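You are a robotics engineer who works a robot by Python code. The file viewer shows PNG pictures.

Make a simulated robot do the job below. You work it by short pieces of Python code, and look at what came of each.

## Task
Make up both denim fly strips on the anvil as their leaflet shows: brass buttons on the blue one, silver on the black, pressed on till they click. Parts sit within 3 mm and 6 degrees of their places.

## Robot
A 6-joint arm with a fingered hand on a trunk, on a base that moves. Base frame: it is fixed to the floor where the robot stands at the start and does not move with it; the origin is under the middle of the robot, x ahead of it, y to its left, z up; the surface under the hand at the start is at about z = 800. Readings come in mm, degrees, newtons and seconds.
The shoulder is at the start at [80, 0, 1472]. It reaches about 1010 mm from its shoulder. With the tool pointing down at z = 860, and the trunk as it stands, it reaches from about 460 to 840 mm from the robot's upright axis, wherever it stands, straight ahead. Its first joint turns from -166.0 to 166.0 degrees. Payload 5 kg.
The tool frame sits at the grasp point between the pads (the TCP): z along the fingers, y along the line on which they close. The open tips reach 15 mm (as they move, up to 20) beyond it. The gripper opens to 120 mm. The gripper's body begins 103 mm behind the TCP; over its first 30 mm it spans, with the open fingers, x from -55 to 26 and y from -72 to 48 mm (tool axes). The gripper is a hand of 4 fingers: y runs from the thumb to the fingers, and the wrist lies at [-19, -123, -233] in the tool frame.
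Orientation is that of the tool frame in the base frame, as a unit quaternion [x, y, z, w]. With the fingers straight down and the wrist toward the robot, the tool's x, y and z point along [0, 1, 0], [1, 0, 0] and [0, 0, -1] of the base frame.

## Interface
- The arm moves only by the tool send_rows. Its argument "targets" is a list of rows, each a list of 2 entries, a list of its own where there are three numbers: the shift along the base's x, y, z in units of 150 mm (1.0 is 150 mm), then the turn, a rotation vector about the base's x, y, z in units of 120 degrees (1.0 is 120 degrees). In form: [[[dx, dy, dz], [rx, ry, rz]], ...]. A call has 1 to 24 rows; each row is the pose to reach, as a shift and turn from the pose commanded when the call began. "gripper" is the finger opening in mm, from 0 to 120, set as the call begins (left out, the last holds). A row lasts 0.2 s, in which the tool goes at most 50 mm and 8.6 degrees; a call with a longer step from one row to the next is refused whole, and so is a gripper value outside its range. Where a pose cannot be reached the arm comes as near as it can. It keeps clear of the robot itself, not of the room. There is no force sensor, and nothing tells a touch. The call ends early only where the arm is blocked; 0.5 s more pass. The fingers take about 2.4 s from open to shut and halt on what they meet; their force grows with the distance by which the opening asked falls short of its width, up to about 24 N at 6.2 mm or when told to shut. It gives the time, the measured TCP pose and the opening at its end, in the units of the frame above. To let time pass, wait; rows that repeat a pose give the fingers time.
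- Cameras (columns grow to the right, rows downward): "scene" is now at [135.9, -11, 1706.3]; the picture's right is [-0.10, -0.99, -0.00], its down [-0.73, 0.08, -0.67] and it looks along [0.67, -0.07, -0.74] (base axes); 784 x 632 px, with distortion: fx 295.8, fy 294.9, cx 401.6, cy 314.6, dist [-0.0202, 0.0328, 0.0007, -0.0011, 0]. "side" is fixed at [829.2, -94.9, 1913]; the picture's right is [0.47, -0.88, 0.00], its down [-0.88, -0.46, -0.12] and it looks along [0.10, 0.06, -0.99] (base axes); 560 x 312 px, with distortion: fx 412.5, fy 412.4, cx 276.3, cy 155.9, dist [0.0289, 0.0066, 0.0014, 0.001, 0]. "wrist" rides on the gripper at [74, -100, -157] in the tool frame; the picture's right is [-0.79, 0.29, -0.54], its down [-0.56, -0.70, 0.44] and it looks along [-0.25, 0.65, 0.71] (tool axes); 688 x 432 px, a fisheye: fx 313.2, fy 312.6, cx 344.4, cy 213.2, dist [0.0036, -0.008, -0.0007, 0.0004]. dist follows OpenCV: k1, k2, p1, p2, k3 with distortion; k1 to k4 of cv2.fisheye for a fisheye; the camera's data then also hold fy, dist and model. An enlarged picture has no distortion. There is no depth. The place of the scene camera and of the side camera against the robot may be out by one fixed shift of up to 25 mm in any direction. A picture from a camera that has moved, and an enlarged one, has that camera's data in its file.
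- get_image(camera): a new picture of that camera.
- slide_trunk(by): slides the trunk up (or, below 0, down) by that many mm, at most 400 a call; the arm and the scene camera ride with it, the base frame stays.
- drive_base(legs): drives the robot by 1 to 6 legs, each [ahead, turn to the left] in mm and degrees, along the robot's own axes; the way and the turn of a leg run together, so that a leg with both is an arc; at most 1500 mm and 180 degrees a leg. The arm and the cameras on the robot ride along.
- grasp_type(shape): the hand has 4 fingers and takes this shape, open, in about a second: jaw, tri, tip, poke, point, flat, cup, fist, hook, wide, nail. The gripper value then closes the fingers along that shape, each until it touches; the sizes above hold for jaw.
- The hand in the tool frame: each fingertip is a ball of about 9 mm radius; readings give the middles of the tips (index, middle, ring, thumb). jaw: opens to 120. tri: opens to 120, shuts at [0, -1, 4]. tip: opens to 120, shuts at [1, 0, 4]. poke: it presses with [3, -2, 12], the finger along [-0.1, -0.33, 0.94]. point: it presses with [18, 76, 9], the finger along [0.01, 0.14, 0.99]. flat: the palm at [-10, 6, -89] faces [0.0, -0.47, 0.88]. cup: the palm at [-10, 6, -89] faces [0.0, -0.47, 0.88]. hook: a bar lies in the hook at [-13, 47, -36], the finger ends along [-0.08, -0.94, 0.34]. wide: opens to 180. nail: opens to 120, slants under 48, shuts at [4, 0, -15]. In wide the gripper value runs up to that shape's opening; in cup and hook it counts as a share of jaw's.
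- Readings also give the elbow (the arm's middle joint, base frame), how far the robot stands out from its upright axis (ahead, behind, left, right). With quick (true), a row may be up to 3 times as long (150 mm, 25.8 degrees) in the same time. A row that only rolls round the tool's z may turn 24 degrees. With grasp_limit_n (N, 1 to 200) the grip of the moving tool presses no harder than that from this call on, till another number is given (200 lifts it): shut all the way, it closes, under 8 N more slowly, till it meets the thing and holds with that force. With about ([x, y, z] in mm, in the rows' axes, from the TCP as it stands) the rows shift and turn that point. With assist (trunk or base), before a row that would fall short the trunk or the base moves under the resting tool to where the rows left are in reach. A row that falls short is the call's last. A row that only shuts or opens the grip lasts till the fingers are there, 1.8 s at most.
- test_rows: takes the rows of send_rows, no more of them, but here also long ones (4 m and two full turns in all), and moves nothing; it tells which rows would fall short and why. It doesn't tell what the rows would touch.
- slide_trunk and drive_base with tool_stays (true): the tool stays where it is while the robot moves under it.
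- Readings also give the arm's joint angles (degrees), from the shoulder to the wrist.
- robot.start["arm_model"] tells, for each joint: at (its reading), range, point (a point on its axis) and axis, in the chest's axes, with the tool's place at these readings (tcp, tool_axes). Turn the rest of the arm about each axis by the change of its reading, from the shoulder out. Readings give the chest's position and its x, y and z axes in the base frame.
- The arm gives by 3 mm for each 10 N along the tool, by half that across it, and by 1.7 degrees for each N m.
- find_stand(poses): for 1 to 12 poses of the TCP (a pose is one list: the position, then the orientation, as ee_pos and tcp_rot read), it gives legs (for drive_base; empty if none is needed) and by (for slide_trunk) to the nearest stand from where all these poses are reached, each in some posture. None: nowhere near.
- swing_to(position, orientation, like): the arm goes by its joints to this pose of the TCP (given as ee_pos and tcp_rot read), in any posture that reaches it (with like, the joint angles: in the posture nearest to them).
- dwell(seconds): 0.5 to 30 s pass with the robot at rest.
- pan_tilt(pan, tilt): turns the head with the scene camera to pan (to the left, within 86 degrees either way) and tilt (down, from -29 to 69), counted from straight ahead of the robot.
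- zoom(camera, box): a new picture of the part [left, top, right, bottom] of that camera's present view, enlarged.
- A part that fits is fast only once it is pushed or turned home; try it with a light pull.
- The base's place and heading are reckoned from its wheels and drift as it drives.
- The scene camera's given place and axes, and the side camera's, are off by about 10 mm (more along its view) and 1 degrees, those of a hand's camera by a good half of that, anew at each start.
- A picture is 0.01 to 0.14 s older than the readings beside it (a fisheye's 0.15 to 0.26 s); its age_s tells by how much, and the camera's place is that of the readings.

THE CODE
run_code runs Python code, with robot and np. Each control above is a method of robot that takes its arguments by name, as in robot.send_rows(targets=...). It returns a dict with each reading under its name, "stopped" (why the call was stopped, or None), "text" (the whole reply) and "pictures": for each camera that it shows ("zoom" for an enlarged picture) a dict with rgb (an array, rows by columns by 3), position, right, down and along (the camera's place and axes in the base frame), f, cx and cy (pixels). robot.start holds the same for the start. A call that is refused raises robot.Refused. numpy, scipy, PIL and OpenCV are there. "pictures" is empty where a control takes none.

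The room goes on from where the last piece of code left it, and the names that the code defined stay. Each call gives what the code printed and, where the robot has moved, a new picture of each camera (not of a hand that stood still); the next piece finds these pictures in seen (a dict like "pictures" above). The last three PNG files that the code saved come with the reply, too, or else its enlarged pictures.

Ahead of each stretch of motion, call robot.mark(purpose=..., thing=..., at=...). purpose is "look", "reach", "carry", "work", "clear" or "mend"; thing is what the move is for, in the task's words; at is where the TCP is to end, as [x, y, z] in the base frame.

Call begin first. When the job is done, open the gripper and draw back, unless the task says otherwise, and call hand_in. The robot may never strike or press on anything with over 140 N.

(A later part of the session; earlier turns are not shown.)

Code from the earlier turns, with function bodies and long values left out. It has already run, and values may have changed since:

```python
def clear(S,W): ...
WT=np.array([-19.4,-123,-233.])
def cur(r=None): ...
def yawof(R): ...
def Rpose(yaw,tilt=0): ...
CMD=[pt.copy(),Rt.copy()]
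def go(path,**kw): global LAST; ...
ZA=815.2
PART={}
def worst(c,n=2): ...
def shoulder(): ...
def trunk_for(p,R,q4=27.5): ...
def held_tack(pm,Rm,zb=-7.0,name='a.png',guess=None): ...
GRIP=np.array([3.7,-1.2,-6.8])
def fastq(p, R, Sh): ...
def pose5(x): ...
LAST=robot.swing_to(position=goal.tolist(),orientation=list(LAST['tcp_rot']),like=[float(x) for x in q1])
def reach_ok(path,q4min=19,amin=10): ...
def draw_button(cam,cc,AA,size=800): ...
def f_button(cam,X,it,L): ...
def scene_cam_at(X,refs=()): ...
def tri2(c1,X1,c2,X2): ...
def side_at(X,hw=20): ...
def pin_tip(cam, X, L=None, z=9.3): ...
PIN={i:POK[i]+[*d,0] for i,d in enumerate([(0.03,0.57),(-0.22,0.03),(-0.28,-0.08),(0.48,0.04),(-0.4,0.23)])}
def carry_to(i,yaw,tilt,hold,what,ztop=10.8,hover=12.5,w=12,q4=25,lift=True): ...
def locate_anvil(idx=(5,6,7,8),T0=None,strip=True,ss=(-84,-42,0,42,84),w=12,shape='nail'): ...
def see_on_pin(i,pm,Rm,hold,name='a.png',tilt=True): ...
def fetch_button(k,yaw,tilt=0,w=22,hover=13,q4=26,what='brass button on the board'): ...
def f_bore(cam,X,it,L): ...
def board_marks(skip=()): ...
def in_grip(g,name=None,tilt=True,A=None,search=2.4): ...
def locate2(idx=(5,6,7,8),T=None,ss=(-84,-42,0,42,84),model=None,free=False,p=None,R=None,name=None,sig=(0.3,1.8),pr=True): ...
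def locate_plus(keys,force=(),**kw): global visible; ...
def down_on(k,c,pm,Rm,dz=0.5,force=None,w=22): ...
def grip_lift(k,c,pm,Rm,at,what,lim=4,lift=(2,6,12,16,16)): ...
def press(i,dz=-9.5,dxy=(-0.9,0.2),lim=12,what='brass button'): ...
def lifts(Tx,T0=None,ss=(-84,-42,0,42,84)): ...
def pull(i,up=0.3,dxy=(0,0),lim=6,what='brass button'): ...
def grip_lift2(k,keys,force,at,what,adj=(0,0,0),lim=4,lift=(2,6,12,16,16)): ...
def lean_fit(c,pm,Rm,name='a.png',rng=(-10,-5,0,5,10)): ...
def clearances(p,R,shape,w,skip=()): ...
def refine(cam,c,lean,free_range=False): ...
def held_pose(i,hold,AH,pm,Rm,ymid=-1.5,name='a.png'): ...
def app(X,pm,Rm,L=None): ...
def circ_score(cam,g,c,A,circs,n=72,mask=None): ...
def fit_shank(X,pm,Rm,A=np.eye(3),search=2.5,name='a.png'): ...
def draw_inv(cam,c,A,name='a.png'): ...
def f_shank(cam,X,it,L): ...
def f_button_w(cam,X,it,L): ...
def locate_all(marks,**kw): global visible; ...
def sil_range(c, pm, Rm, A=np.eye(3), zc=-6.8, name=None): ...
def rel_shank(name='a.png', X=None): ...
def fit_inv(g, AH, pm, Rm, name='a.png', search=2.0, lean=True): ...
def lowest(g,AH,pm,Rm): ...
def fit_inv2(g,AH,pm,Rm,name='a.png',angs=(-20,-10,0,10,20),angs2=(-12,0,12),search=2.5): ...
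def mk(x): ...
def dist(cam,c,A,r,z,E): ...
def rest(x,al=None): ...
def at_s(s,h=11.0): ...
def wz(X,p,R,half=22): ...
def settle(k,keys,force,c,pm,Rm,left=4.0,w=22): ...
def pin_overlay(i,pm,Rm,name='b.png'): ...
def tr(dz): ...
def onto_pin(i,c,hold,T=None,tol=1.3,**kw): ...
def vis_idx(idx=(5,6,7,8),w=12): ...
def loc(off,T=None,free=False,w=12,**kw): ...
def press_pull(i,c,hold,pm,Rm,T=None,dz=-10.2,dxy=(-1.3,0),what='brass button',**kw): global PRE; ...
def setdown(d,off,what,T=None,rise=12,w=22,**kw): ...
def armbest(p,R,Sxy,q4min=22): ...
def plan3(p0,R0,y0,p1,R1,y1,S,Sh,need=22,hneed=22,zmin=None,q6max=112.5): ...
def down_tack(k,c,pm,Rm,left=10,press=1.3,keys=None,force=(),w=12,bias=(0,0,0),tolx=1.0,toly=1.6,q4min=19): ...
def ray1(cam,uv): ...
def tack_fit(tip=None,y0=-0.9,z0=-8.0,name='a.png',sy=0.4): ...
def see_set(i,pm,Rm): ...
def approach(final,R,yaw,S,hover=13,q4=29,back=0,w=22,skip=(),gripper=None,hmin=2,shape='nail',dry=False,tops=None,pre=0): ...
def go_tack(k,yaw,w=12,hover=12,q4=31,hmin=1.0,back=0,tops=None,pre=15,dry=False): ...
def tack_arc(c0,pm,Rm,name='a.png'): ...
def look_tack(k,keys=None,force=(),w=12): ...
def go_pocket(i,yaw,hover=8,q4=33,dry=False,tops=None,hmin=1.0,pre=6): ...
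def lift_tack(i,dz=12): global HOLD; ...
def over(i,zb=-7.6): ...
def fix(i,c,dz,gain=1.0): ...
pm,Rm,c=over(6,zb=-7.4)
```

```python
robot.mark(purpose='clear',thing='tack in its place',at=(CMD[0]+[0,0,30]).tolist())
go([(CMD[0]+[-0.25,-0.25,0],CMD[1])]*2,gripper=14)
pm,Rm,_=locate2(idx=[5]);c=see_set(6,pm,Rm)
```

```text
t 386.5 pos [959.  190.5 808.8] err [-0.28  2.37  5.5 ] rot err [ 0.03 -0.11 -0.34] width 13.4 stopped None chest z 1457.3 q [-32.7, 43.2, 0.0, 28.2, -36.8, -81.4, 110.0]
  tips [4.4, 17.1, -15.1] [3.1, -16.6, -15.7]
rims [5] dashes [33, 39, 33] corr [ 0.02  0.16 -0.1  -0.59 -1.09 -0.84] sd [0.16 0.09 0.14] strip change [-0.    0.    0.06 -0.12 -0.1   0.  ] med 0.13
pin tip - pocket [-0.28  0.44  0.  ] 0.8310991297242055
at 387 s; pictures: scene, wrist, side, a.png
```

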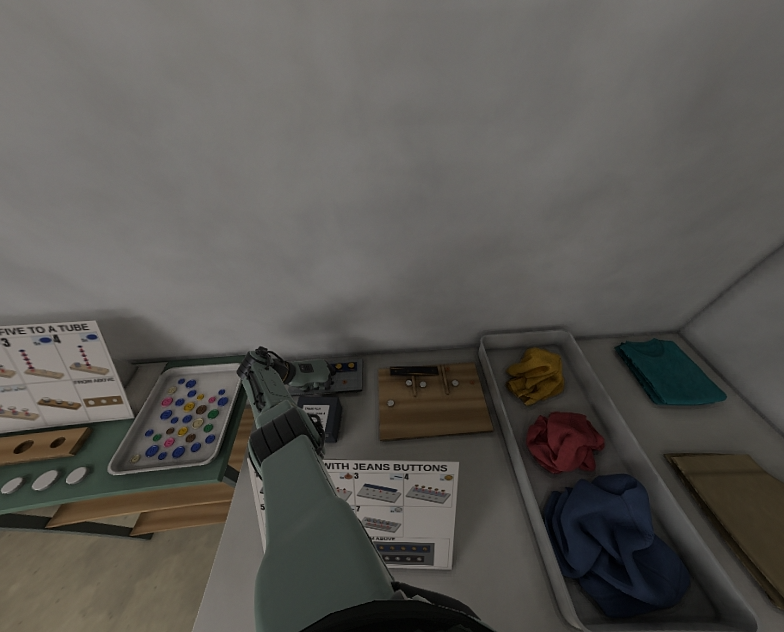

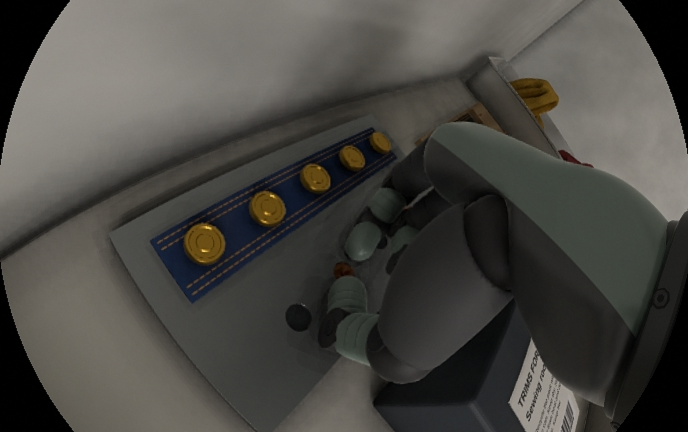

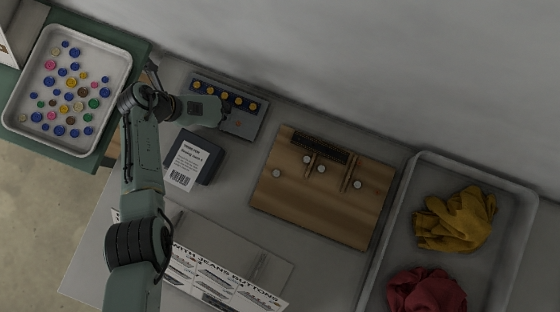

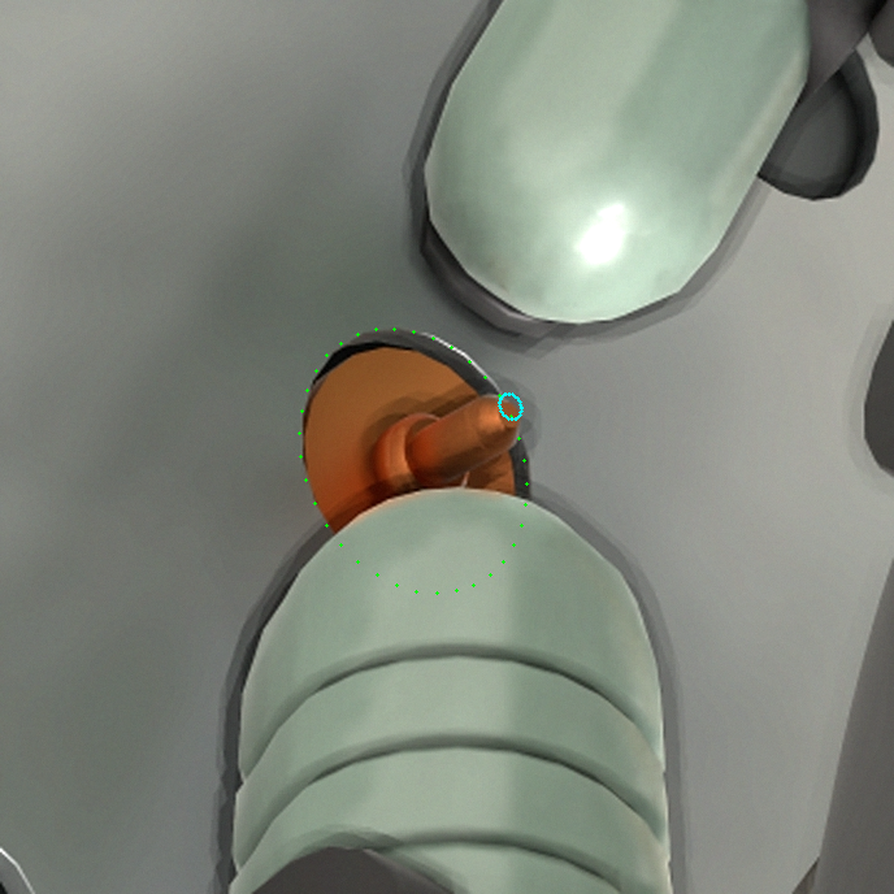

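```python
PIN[6]=c.copy()
for yaw in (-150,-147,-144,-141):
    R=Rpose(yaw,0);p=PART['T5']-R@GRIP
    for q4 in (24,28,32):
        z=trunk_for(p+[0,0,11],R,q4);Sh=np.array([*shoulder()[:2],z]);c_,q4_,fd=clear(Sh,p+[0,0,11]+R@WT)
        print(yaw,q4,round(z),'arm %.0f'%c_,'q6 %.1f'%np.degrees(np.arccos(fd@(R@[0,0.6,0.8]))),fastq(p,R,Sh),worst(clearances(p,R,'nail',12,('T5',)),3))
```

```text
-150 24 1356 arm 54 q6 107.1 (np.float64(11.708595549160835), np.float64(-23.13359727274942), np.float64(-100.24196898689598), np.float64(141.6725902355807)) wall 4 tub 10 S3 27
-150 28 1348 arm 39 q6 109.6 (np.float64(22.020541745203158), np.float64(-23.703215654182888), np.float64(-105.90157428453692), np.float64(139.1575195690773)) wall 4 tub 10 S3 27
-150 32 1338 arm 23 q6 112.2 (np.float64(27.737341692120065), np.float64(-24.200370957782336), np.float64(-109.41601945673798), np.float64(137.51949673009673)) wall 4 tub 10 S3 27
-147 24 1367 arm 59 q6 105.2 (np.float64(11.708595549160835), np.float64(-24.325265777661553), np.float64(-98.37644396907602), np.float64(139.7188309531807)) wall 7 tub 8 S3 27
-147 28 1360 arm 45 q6 107.6 (np.float64(21.73014355558697), np.float64(-24.813828109219987), np.float64(-103.82003109553155), np.float64(137.18399787973217)) wall 7 tub 8 S3 27
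-147 32 1350 arm 29 q6 110.2 (np.float64(27.54414799304762), np.float64(-25.269885086391902), np.float64(-107.32199435664282), np.float64(135.48594317076015)) wall 7 tub 8 S3 27
-144 24 1378 arm 65 q6 103.2 (np.float64(11.708595549160835), np.float64(-25.49437729876906), np.float64(-96.470903278061), np.float64(137.8112746332179)) tub 5 wall 11 S3 25
-144 28 1371 arm 50 q6 105.6 (np.float64(21.43407639765014), np.float64(-25.896928667319564), np.float64(-101.69913606150243), np.float64(135.26492766530683)) tub 5 wall 11 S3 25
-144 32 1361 arm 34 q6 108.1 (np.float64(27.350995337356153), np.float64(-26.30630245077083), np.float64(-105.19298463974225), np.float64(133.50535527842675)) tub 5 wall 11 S3 25
-141 24 1389 arm 68 q6 101.2 (np.float64(11.708595549160835), np.float64(-26.64335701870634), np.float64(-94.52802156221178), np.float64(135.94692036167103)) tub 3 wall 14 S3 23
-141 28 1382 arm 54 q6 103.5 (np.float64(21.132306058338234), np.float64(-26.956067903065886), np.float64(-99.5415659457618), np.float64(133.39645435977215)) tub 3 wall 14 S3 23
-141 32 1373 arm 39 q6 106.0 (np.float64(27.15813568446541), np.float64(-27.313120571512357), np.float64(-103.03144238737283), np.float64(131.57309976690686)) tub 3 wall 14 S3 23
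at 387 s; pictures: none, as the robot has not moved
```

```python
path,Sh=go_tack('T5',-146,w=12,hover=11,q4=31,dry=True)
for p,R in path: print(p,round(yawof(R)))
```

```text
plan3 pen 1 arm 3 hand 20 q4 31 q6 113
  trunk 1457 rows 18 arm 3 (17, 'wall', 7.5) mid 22 drop 104 False
plan3 pen 0 arm 22 hand 19 q4 25 q6 113
  trunk 1492 rows 15 arm 22 (14, 'wall', 7.5) mid 22 drop 139 True
hover arm [33. 31.] final tub 6 wall 7 S3 28
[959.96 173.38 848.78] -63
[960.89 144.09 866.08] -70
[961.38 108.97 881.36] -78
[961.28  72.64 891.98] -86
[960.69  33.85 898.81] -94
[959.79  -6.2  902.41] -101
[958.9  -46.39 903.97] -108
[958.39 -86.61 904.86] -113
[ 958.66 -126.81  906.38] -118
[ 960.17 -166.87  909.7 ] -123
[ 963.39 -206.48  915.84] -128
[ 968.78 -245.14  925.52] -133
[ 976.63 -282.18  939.03] -139
[ 983.11 -305.09  949.79] -144
[ 985.78 -313.29  954.14] -146
at 387 s; pictures: none, as the robot has not moved
```

```python
go_tack('T5',-146,w=12,hover=11,q4=31,tops=(1492,))
pm,Rm,c=look_tack('T5',w=12)
d=(c-Rm@GRIP)-pm;print(d@Rm,worst(clearances(pm+[0,0,d[2]],Rm,'nail',12,('T5',)),3))
```

```text
plan3 pen 1 arm 22 hand 18 q4 25 q6 113
  trunk 1492 rows 15 arm 22 (14, 'wall', 7.5) mid 21 drop 139 True
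hover arm [33. 31.] final tub 6 wall 7 S3 28
trunk 35.2 pos [958.5, 190.6, 841.6] err [-0.78  2.47  3.1 ] chest z 1491.1 q [-32.6, 42.8, 0.0, 29.1, -36.7, -81.8, 109.6] None
(15, 18.8, [67, 55, 43, 34, 27, 23, 22, 22, 22, 22, 21, 19, 16, 11, 7], 39)
t 391.0 pos [ 985.  -311.4  959.4] err [-0.78  1.89  5.06] rot err [-0.1   0.05 -0.21] width 11.8 stopped None chest z 1489.8 q [17.5, 50.8, 0.0, 33.4, -26.3, -110.9, 133.1]
  tips [5.0, 15.3, -13.7] [2.2, -17.0, -17.6]
trunk -138.7 pos [986.2, -311.4, 820.0] err [0.42 1.89 4.36] chest z 1351.5 q [17.4, 50.8, 0.0, 33.3, -26.4, -110.8, 133.0] None
locate: no marks
tack - map [ 0.33 -0.63  0.  ] 32 in tool [4.27 0.79 8.61] pose - cmd [0.42 1.89 4.36] to go [ -1.36  -1.64 -15.4 ] tips [5.0, 15.3, -13.7] [2.2, -17.0, -17.6]
[ 0.57  1.99 15.41] wall 6 tub 8 S3 27
at 393 s; pictures: scene, wrist, side, a.png
```

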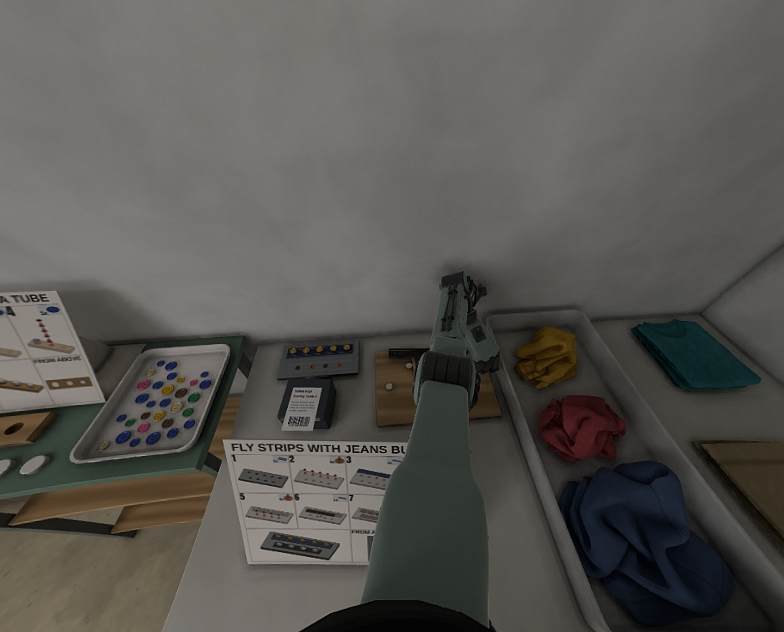

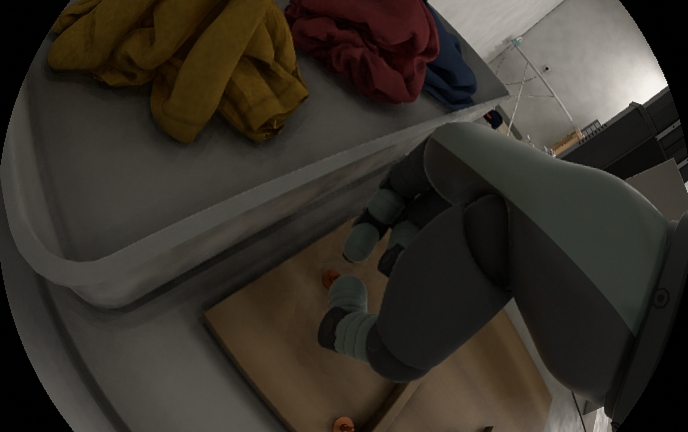

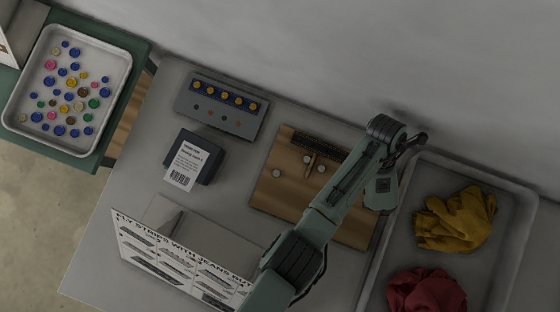

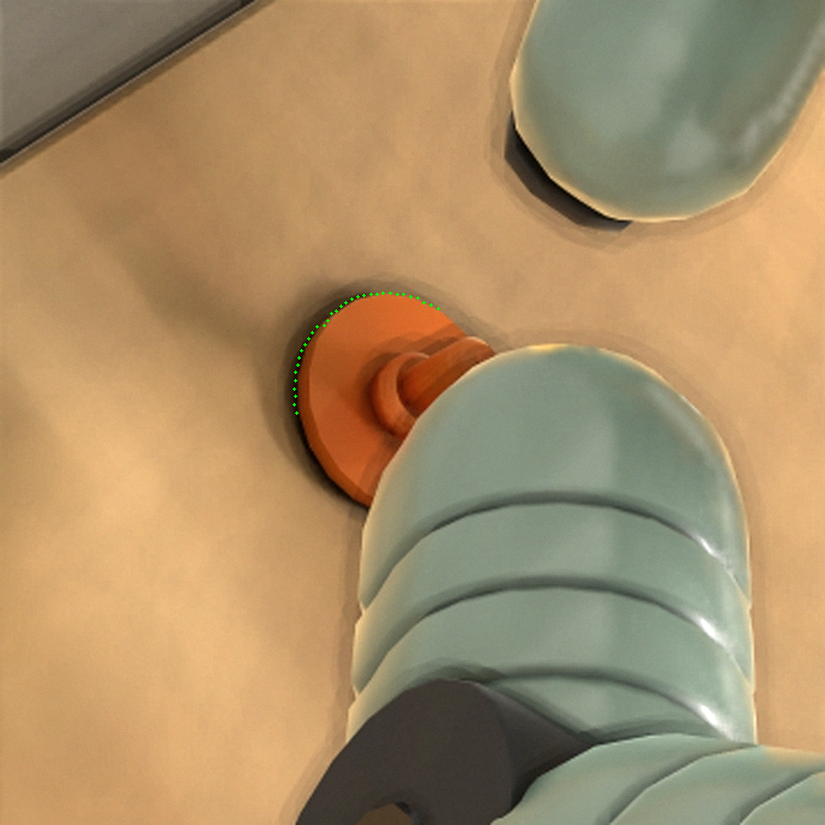

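```python
def look_tack0(k,zoff=2.9):
    p_,R_=cur();pm=p_.copy();pm[2]=0.5*(p_[2]-1.3)+0.5*(CMD[0][2]+zoff);c,ok=tack_arc(PART[k],pm,R_)
    print('tack - map',c-PART[k],ok,'in tool',(c-pm)@R_,'pose - cmd',pm-CMD[0],'to go',(c-R_@GRIP)-pm,'tips',LAST['fingertips'][0],LAST['fingertips'][3]);return pm,R_,c
pm,Rm,c=look_tack0('T5');d=(c-Rm@GRIP)-pm
path=[(CMD[0]+np.array([d[0]*a,d[1]*a,-7*b]),CMD[1]) for a,b in ((0.8,0.4),(1,0.85),(1,1),(1,1))];assert reach_ok(path);go(path)
pm,Rm,c=look_tack0('T5');d=(c-Rm@GRIP)-pm;print(d@Rm,worst(clearances(pm+[0,0,d[2]],Rm,'nail',12,('T5',)),3))
```

```text
tack - map [ 1.32 -0.59  0.  ] 32 in tool [ 4.79 -0.05  7.23] pose - cmd [0.42 1.89 2.98] to go [ -0.37  -1.59 -14.02] tips [5.0, 15.3, -13.7] [2.2, -17.0, -17.6]
reach: arm 33 q4 29..31 True
t 394.1 pos [ 985.5 -312.5  811.5] err [0.09 2.39 2.86] rot err [-0.2   0.11 -0.05] width 11.8 stopped None chest z 1351.4 q [17.6, 51.7, 0.0, 30.4, -26.1, -108.9, 133.9]
  tips [5.0, 15.3, -13.7] [2.2, -17.0, -17.6]
tack - map [ 2.19 -0.11  0.  ] 33 in tool [ 4.37 -2.21 -0.53] pose - cmd [0.09 2.39 2.23] to go [ 1.19 -0.01 -6.27] tips [5.0, 15.3, -13.7] [2.2, -17.0, -17.6]
[ 0.67 -1.01  6.27] tub 7 wall 7 S3 27
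at 394 s; pictures: scene, wrist, side, a.png
```

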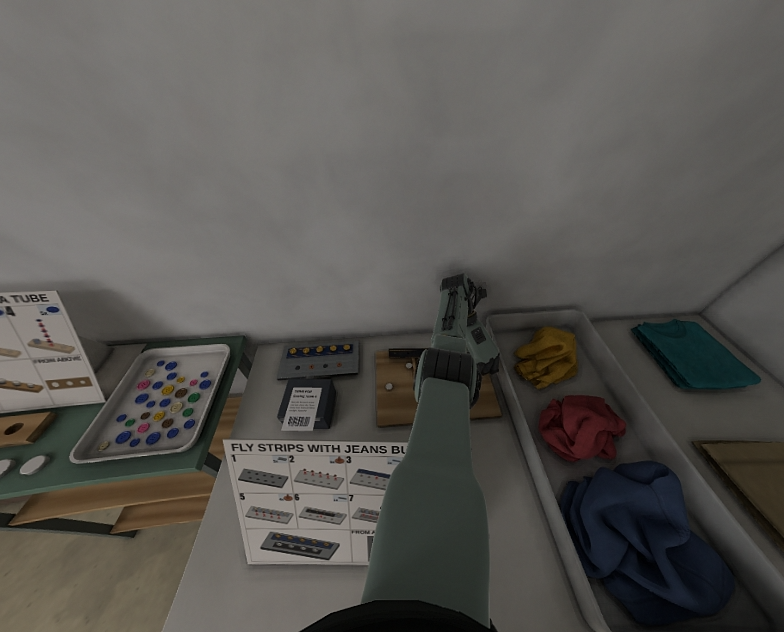

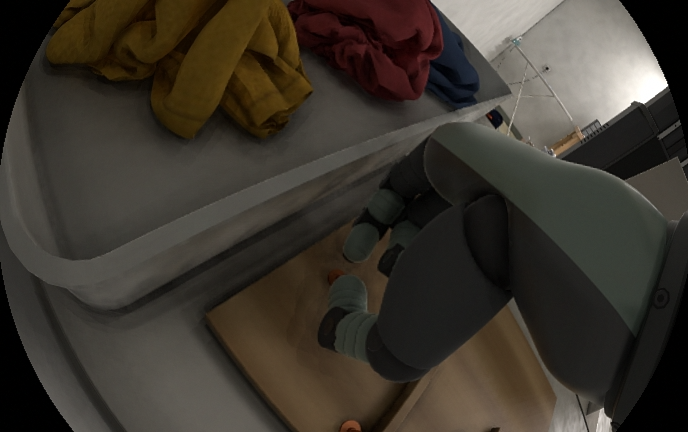

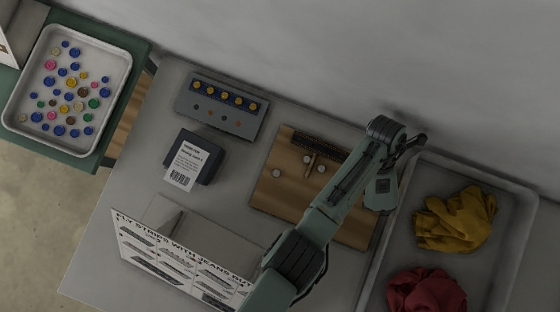

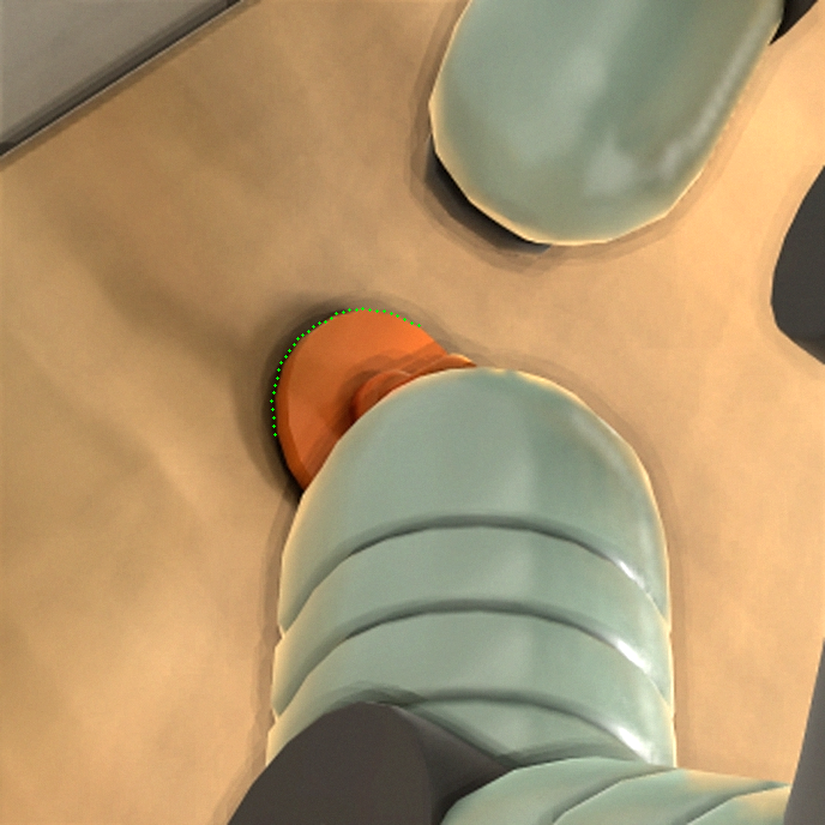

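```python
tr(-8.2);pm,Rm,c=look_tack0('T5')
```

```text
trunk -8.2 pos [984.8, -313.9, 804.8] err [-0.61  0.99  4.36] chest z 1344.4 q [17.6, 51.5, 0.0, 30.8, -26.2, -109.0, 133.8] None
tack - map [ 2.23 -1.41  0.  ] 32 in tool [ 4.71 -2.85 -7.98] pose - cmd [-0.61  0.99  2.98] to go [1.93 0.09 1.18] tips [5.4, 15.3, -14.0] [2.2, -17.0, -17.6]
at 395 s; pictures: scene, wrist, side, a.png
```

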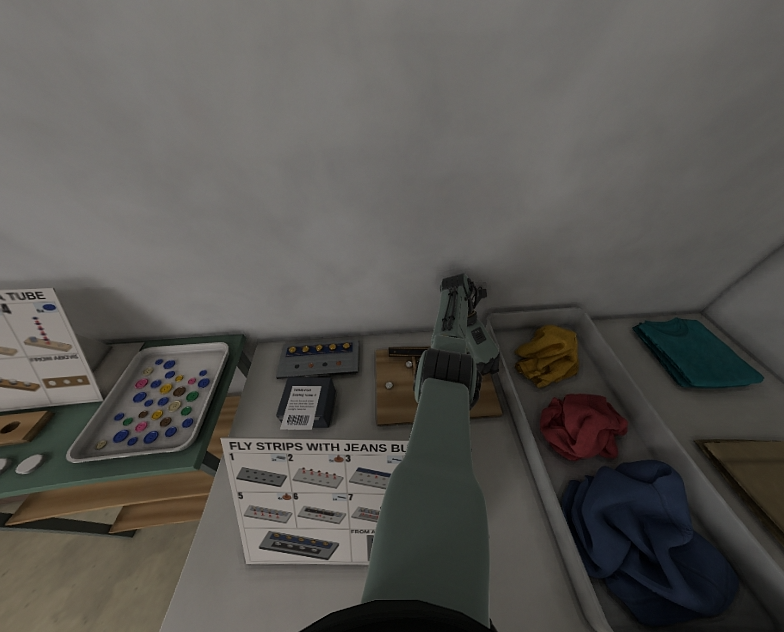

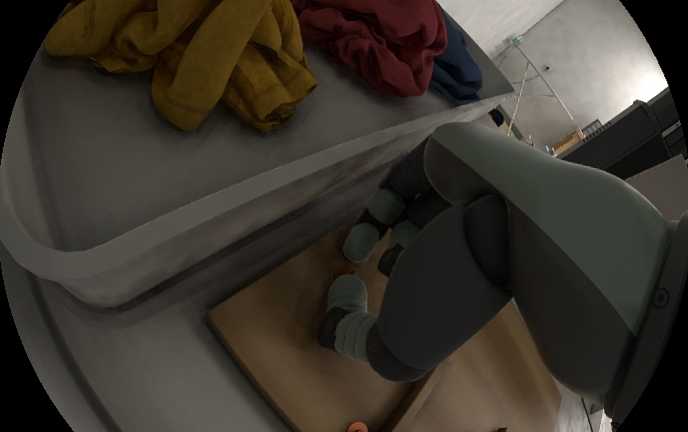

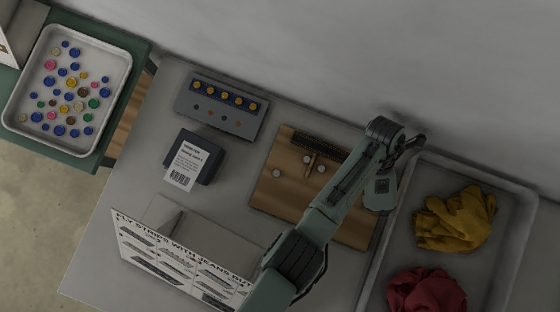

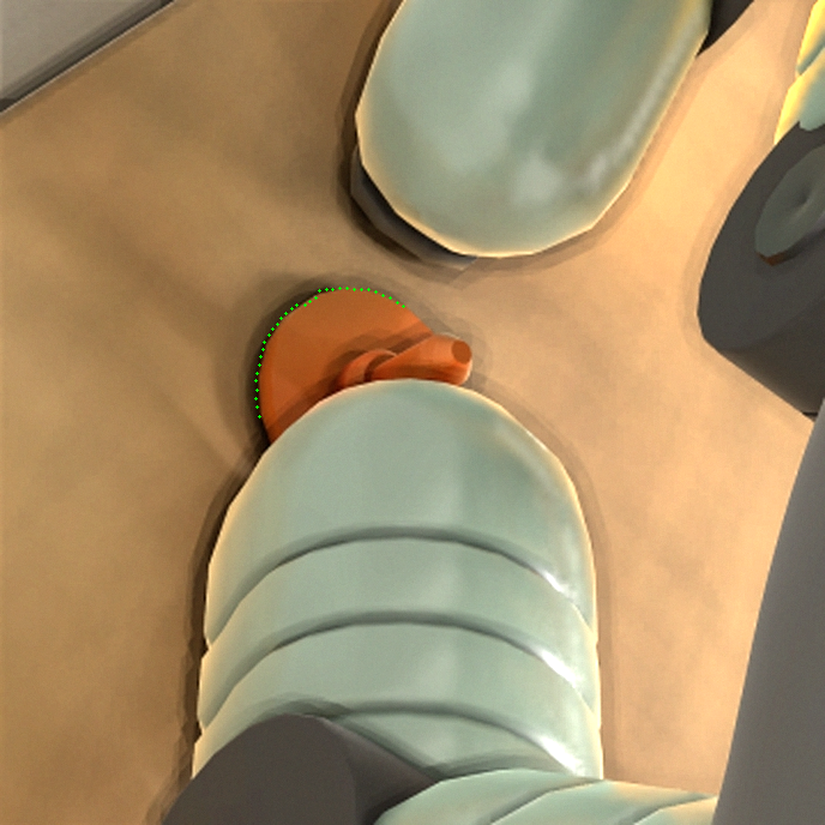

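```python
go([(CMD[0]+[0,0,-0.8],CMD[1])],gripper=0,grasp_limit_n=5)
p_,R_=cur();c=held_tack(p_,R_,zb=-7.6,name='b.png')
if 4<LAST['width']<8:
    PART.pop('T5');ok=lift_tack(7,dz=10);print(ok)
```

```text
t 395.8 pos [ 985.7 -313.8  803.5] err [0.29 1.09 3.86] rot err [-0.2   0.11 -0.05] width 8.0 stopped None chest z 1345.8 q [17.6, 51.8, 0.0, 30.0, -26.1, -108.6, 134.1]
  tips [3.6, 11.7, -15.0] [3.3, -15.5, -17.4]
held tack in tool [ 4.38  0.03 -7.59] good 29 of 30
at 396 s; pictures: scene, wrist, side, b.png
```

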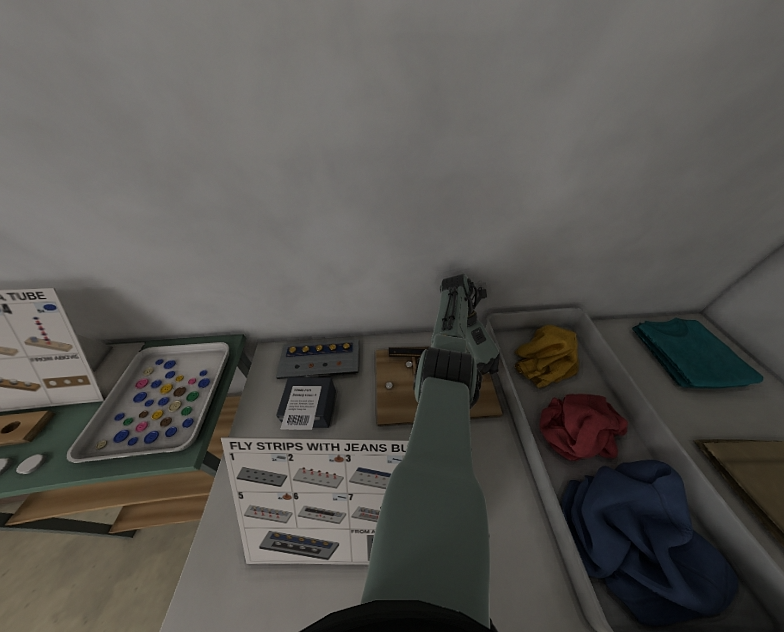

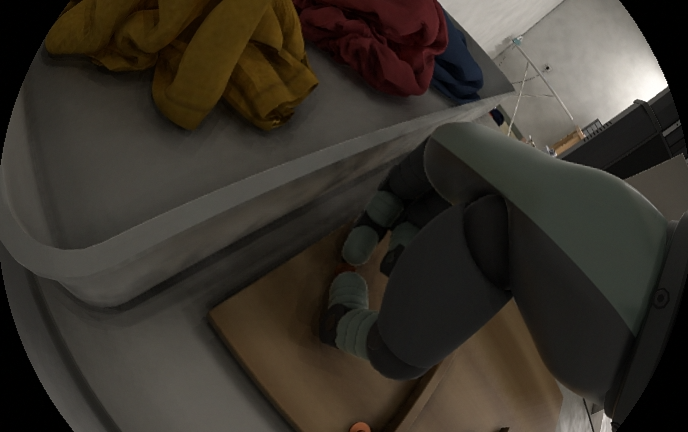

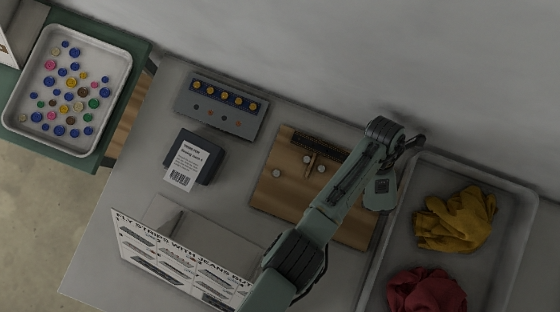

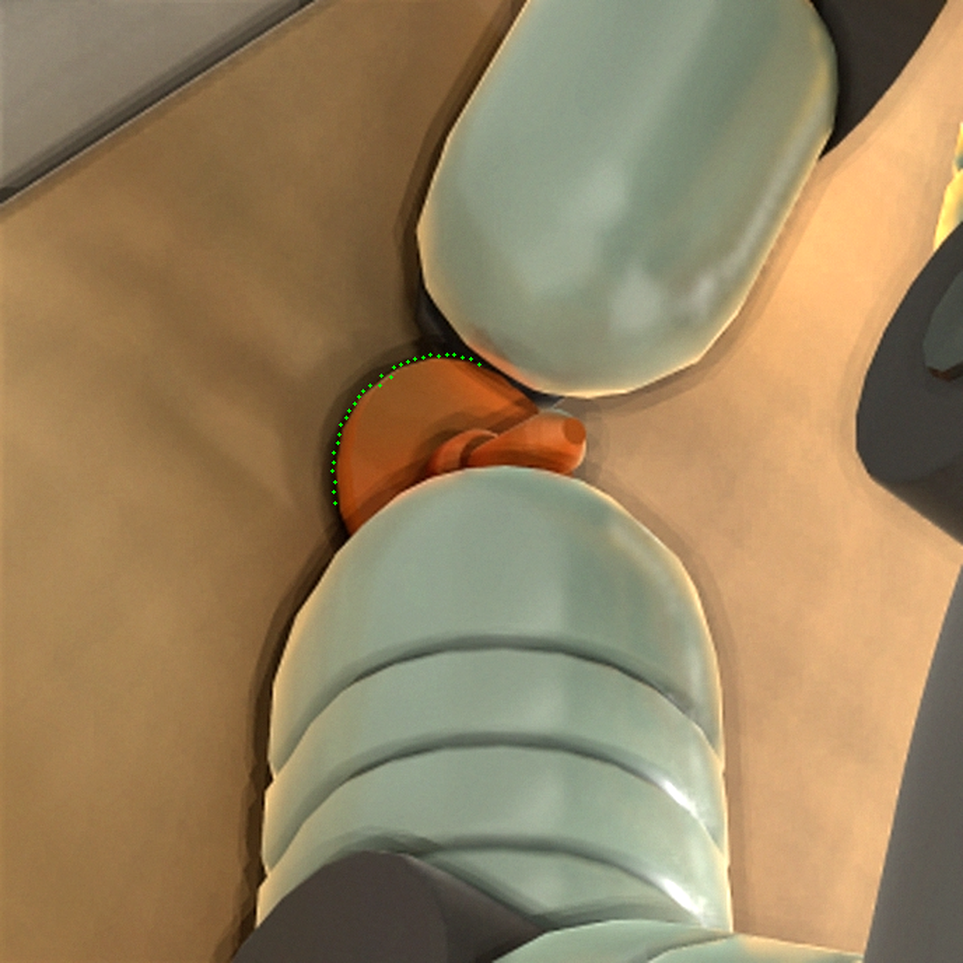

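```python
PART.pop('T5');ok=lift_tack(7,dz=10);print(ok)
path,Sh=go_pocket(7,-49,q4=30,dry=True,hover=4)
for p,R in path: print(p,round(yawof(R)))
```

```text
trunk 10.0 pos [985.5, -313.4, 811.9] err [0.09 1.49 2.26] chest z 1353.9 q [17.6, 51.7, 0.0, 30.1, -26.1, -108.6, 134.0] None
held tack in tool [ 4.3  -0.34 -7.6 ] good 30 of 30
width 6.3
True
plan3 pen 0 arm 22 hand 18 q4 29 q6 112
  trunk 1519 rows 15 arm 22 (13, 'P8', 10.0) mid 22 drop 0 True
hover arm [27. 30.] final P8 8 P6 14 P3 17
[ 980.59 -298.    968.78] -143
[ 973.42 -265.53  959.62] -136
[ 967.94 -226.63  949.5 ] -128
[ 965.14 -187.28  940.08] -120
[ 964.41 -147.7   931.16] -112
[ 965.14 -108.09  922.36] -104
[966.73 -68.59 913.17] -96
[968.65 -29.37 902.92] -88
[970.34   9.33 890.84] -80
[971.3   47.11 876.07] -72
[971.06  83.28 857.87] -64
[969.29 117.13 835.67] -56
[967.24 137.49 819.04] -51
[966.26 144.92 812.2 ] -49
[966.26 144.92 812.2 ] -49
at 397 s; pictures: scene, wrist, side, a.png
```

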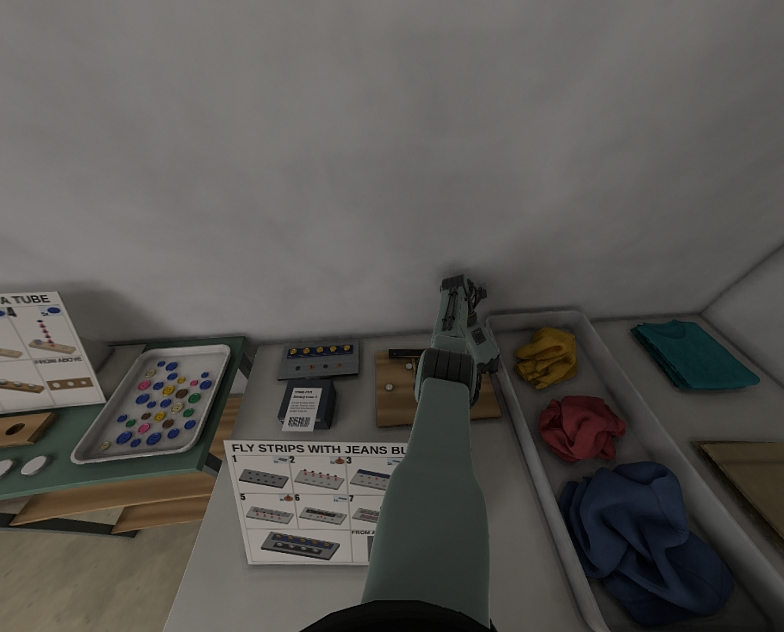

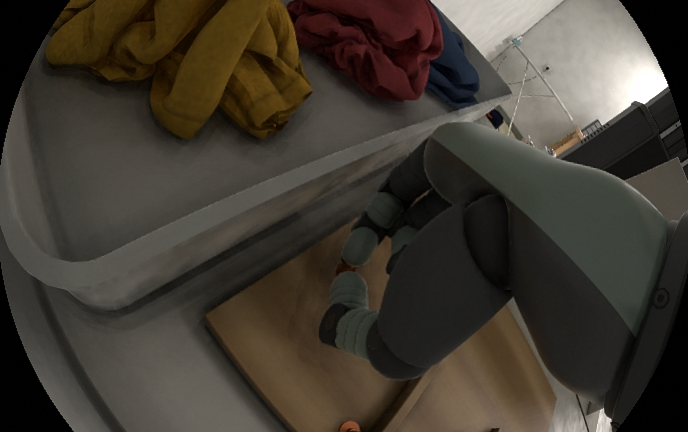

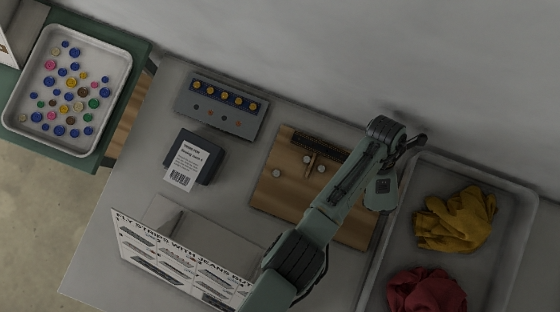

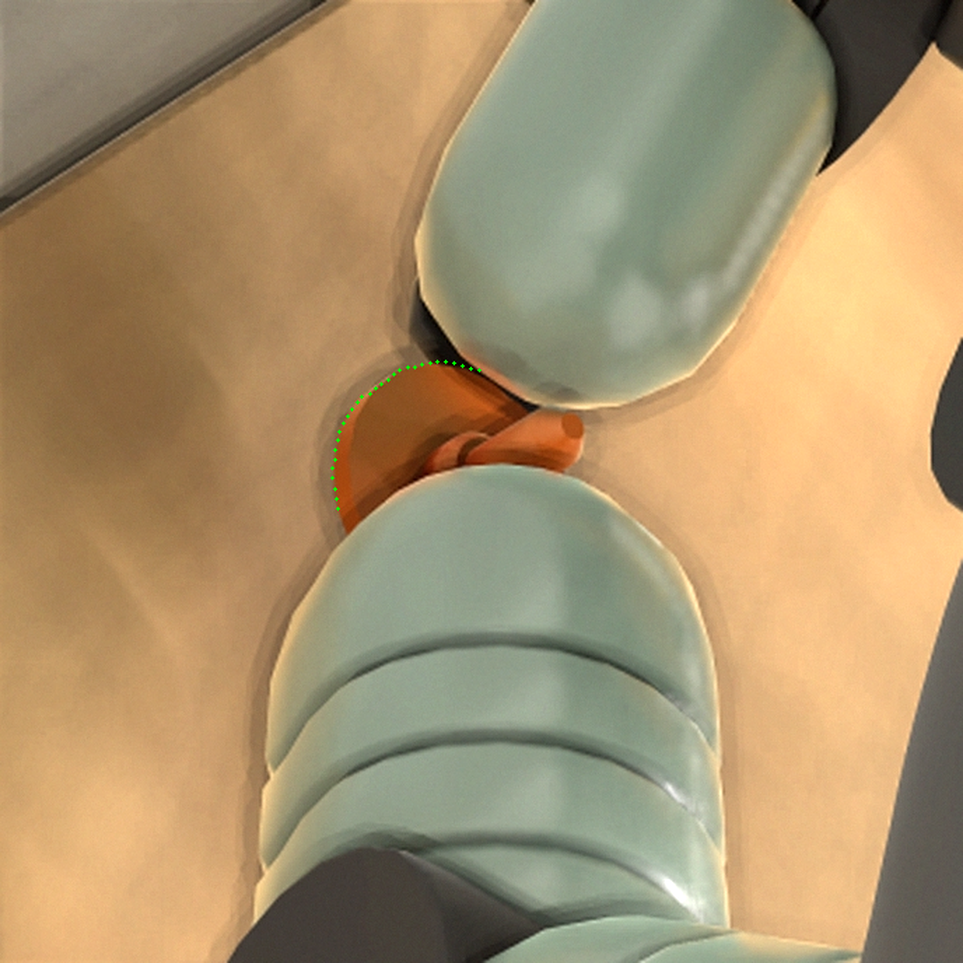

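```python
go_pocket(7,-49,q4=30,hover=3.5);pm,Rm,c=over(7,zb=-7.5)
```

```text
plan3 pen 0 arm 22 hand 18 q4 29 q6 112
  trunk 1519 rows 15 arm 22 (13, 'P8', 9.8) mid 22 drop 0 True
hover arm [27. 30.] final P8 8 P6 14 P3 17
trunk 163.7 pos [984.3, -313.3, 977.4] err [-1.11  1.59  4.06] chest z 1518.2 q [17.6, 51.7, 0.0, 30.1, -26.1, -108.5, 134.0] None
(15, 21.8, [15, 19, 21, 22, 24, 27, 31, 36, 43, 53, 65, 80, 78, 77, 77], 29)
t 402.7 pos [966.4 148.1 814.6] err [0.14 3.18 2.9 ] rot err [-0.13 -0.3  -0.25] width 6.1 stopped None chest z 1518.2 q [-28.8, 36.6, 0.0, 30.5, -40.0, -69.5, 101.4]
  tips [5.2, 12.0, -15.2] [2.0, -15.1, -16.8]
rims [5] dashes [33, 38, 32] corr [-0.09  0.32 -0.04 -1.54 -2.1  -1.52] sd [0.3  0.06 0.15] strip change [-0.    0.    0.03 -0.1  -0.24  0.  ] med 0.17
held tack in tool [ 4.43 -0.74 -7.5 ] good 29 of 30
tcp [964.86 146.   813.08] tack - pocket [-0.1   0.06  5.33] pose-cmd [-1.4   1.08  1.38]
at 403 s; pictures: scene, wrist, side, a.png
```

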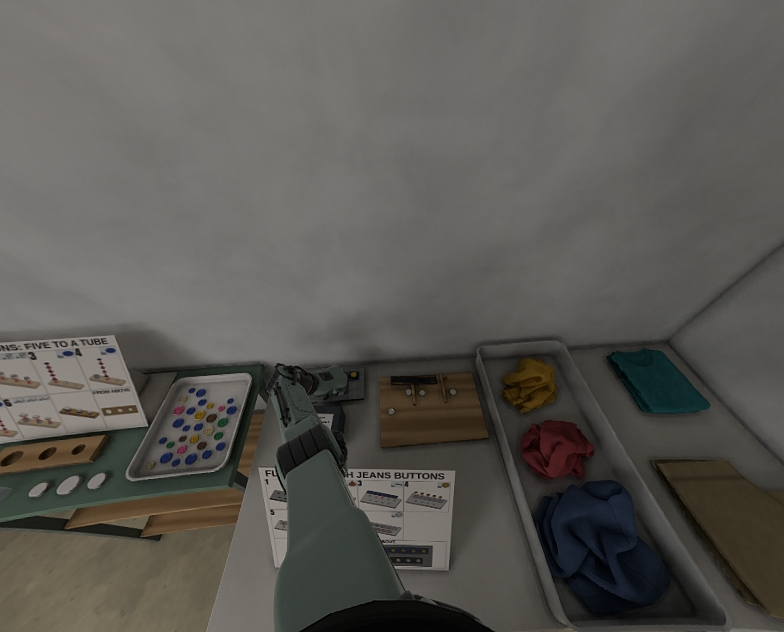

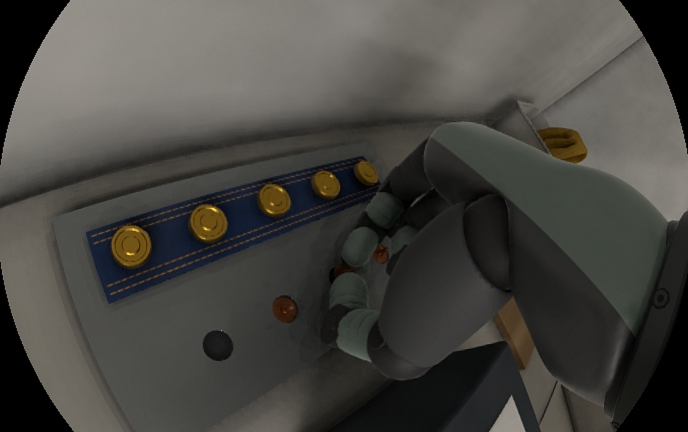

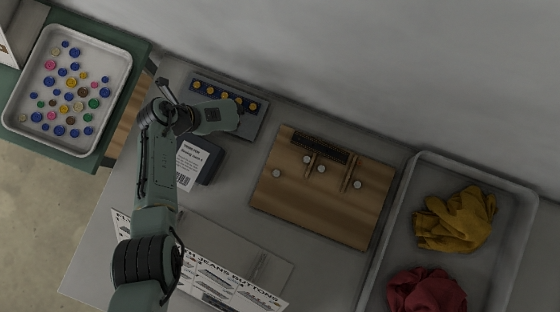

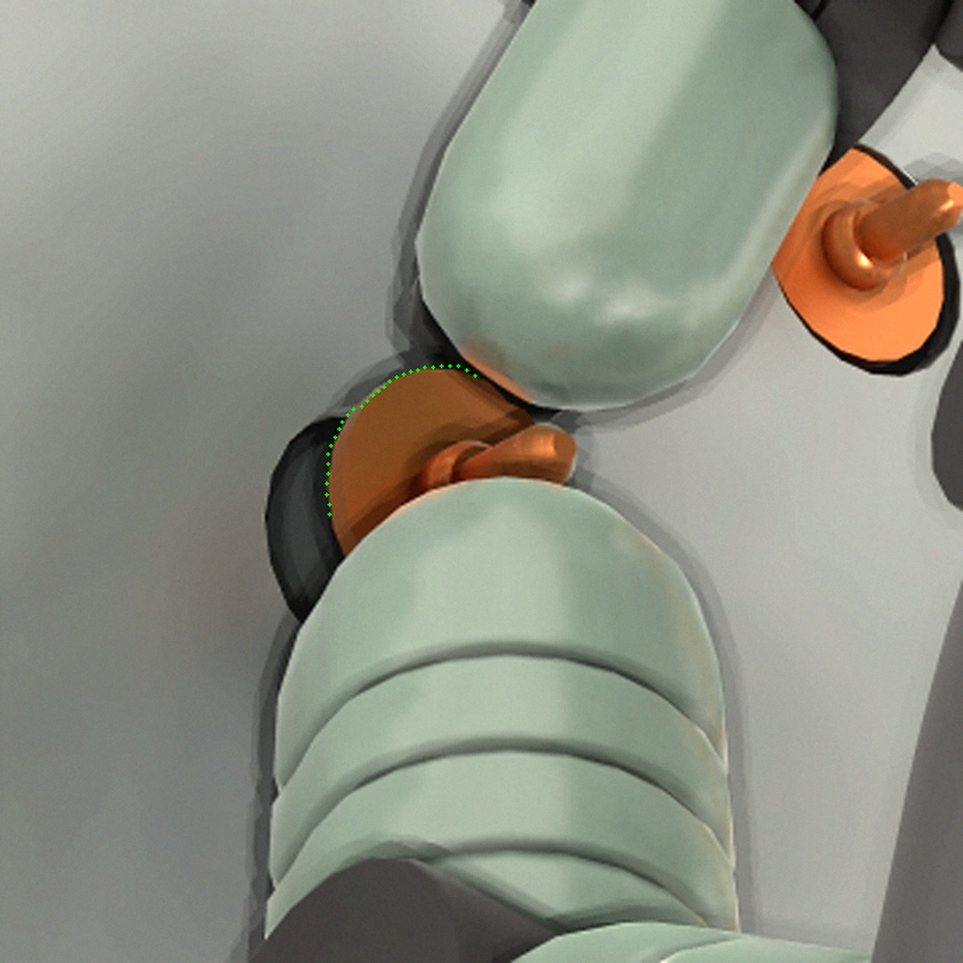

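```python
tr(ZA-6.9-pm[2]);pm,Rm,c=over(7,zb=-7.5)
```

```text
trunk -4.8 pos [965.9, 147.5, 809.3] err [-0.36  2.58  2.4 ] chest z 1514.1 q [-28.8, 36.6, 0.0, 30.5, -40.0, -69.5, 101.5] None
rims [5] dashes [31, 37, 32] corr [ 0.05  0.2  -0.03 -0.46 -0.96 -0.78] sd [0.3  0.06 0.14] strip change [ 0.    0.   -0.   -0.11 -0.21 -0.  ] med 0.13
held tack in tool [ 4.44 -0.73 -7.5 ] good 30 of 30
tcp [965.44 146.54 808.52] tack - pocket [0.49 0.55 0.79] pose-cmd [-0.82  1.62  1.62]
at 403 s; pictures: scene, wrist, side, a.png
```

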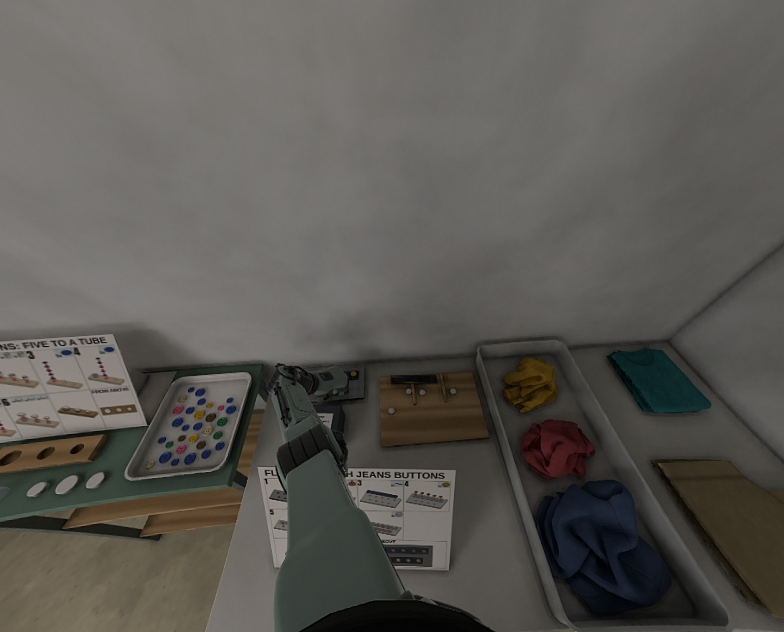

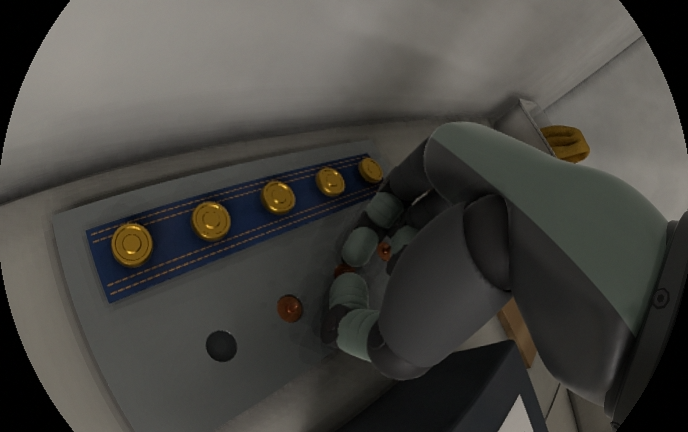

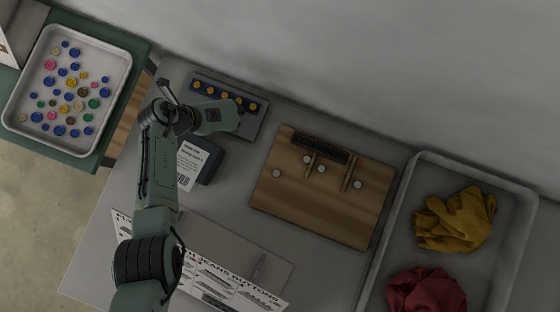

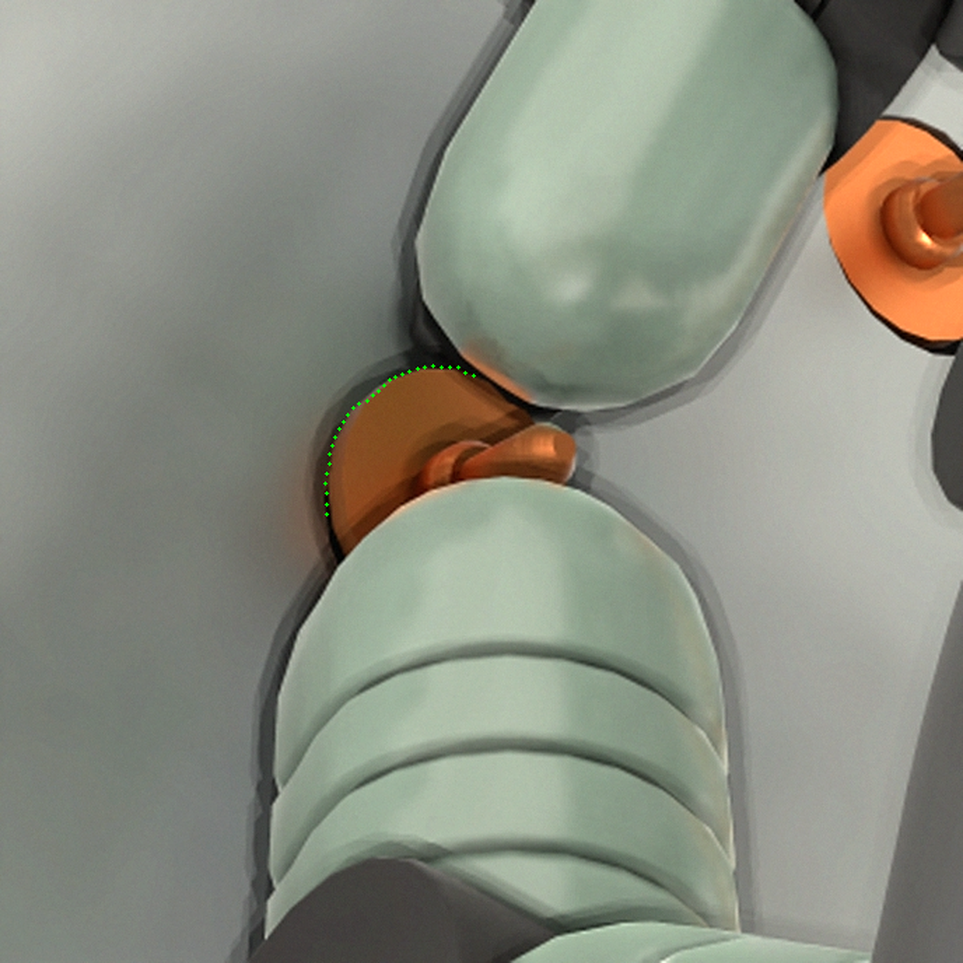

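```python
fix(7,c,-0.5,gain=0.85);pm,Rm,c=over(7,zb=-7.5)
```

```text
reach: arm 21 q4 30..30 True
t 404.0 pos [965.  147.1 808.8] err [-0.84  2.65  2.4 ] rot err [-0.03 -0.25 -0.4 ] width 6.1 stopped None chest z 1514.2 q [-28.9, 36.4, 0.0, 30.9, -39.9, -69.7, 101.4]
  tips [5.2, 12.0, -15.2] [2.0, -15.1, -16.8]
rims [5] dashes [30, 37, 32] corr [ 0.04  0.18 -0.04  0.02 -0.58 -0.25] sd [0.3  0.06 0.14] strip change [ 0.    0.   -0.01 -0.06 -0.22 -0.  ] med 0.10
held tack in tool [ 4.48 -0.72 -7.5 ] good 29 of 30
tcp [965.02 146.52 808.55] tack - pocket [0.1  0.55 0.81] pose-cmd [-0.83  2.07  2.15]
at 404 s; pictures: scene, wrist, side, a.png
```

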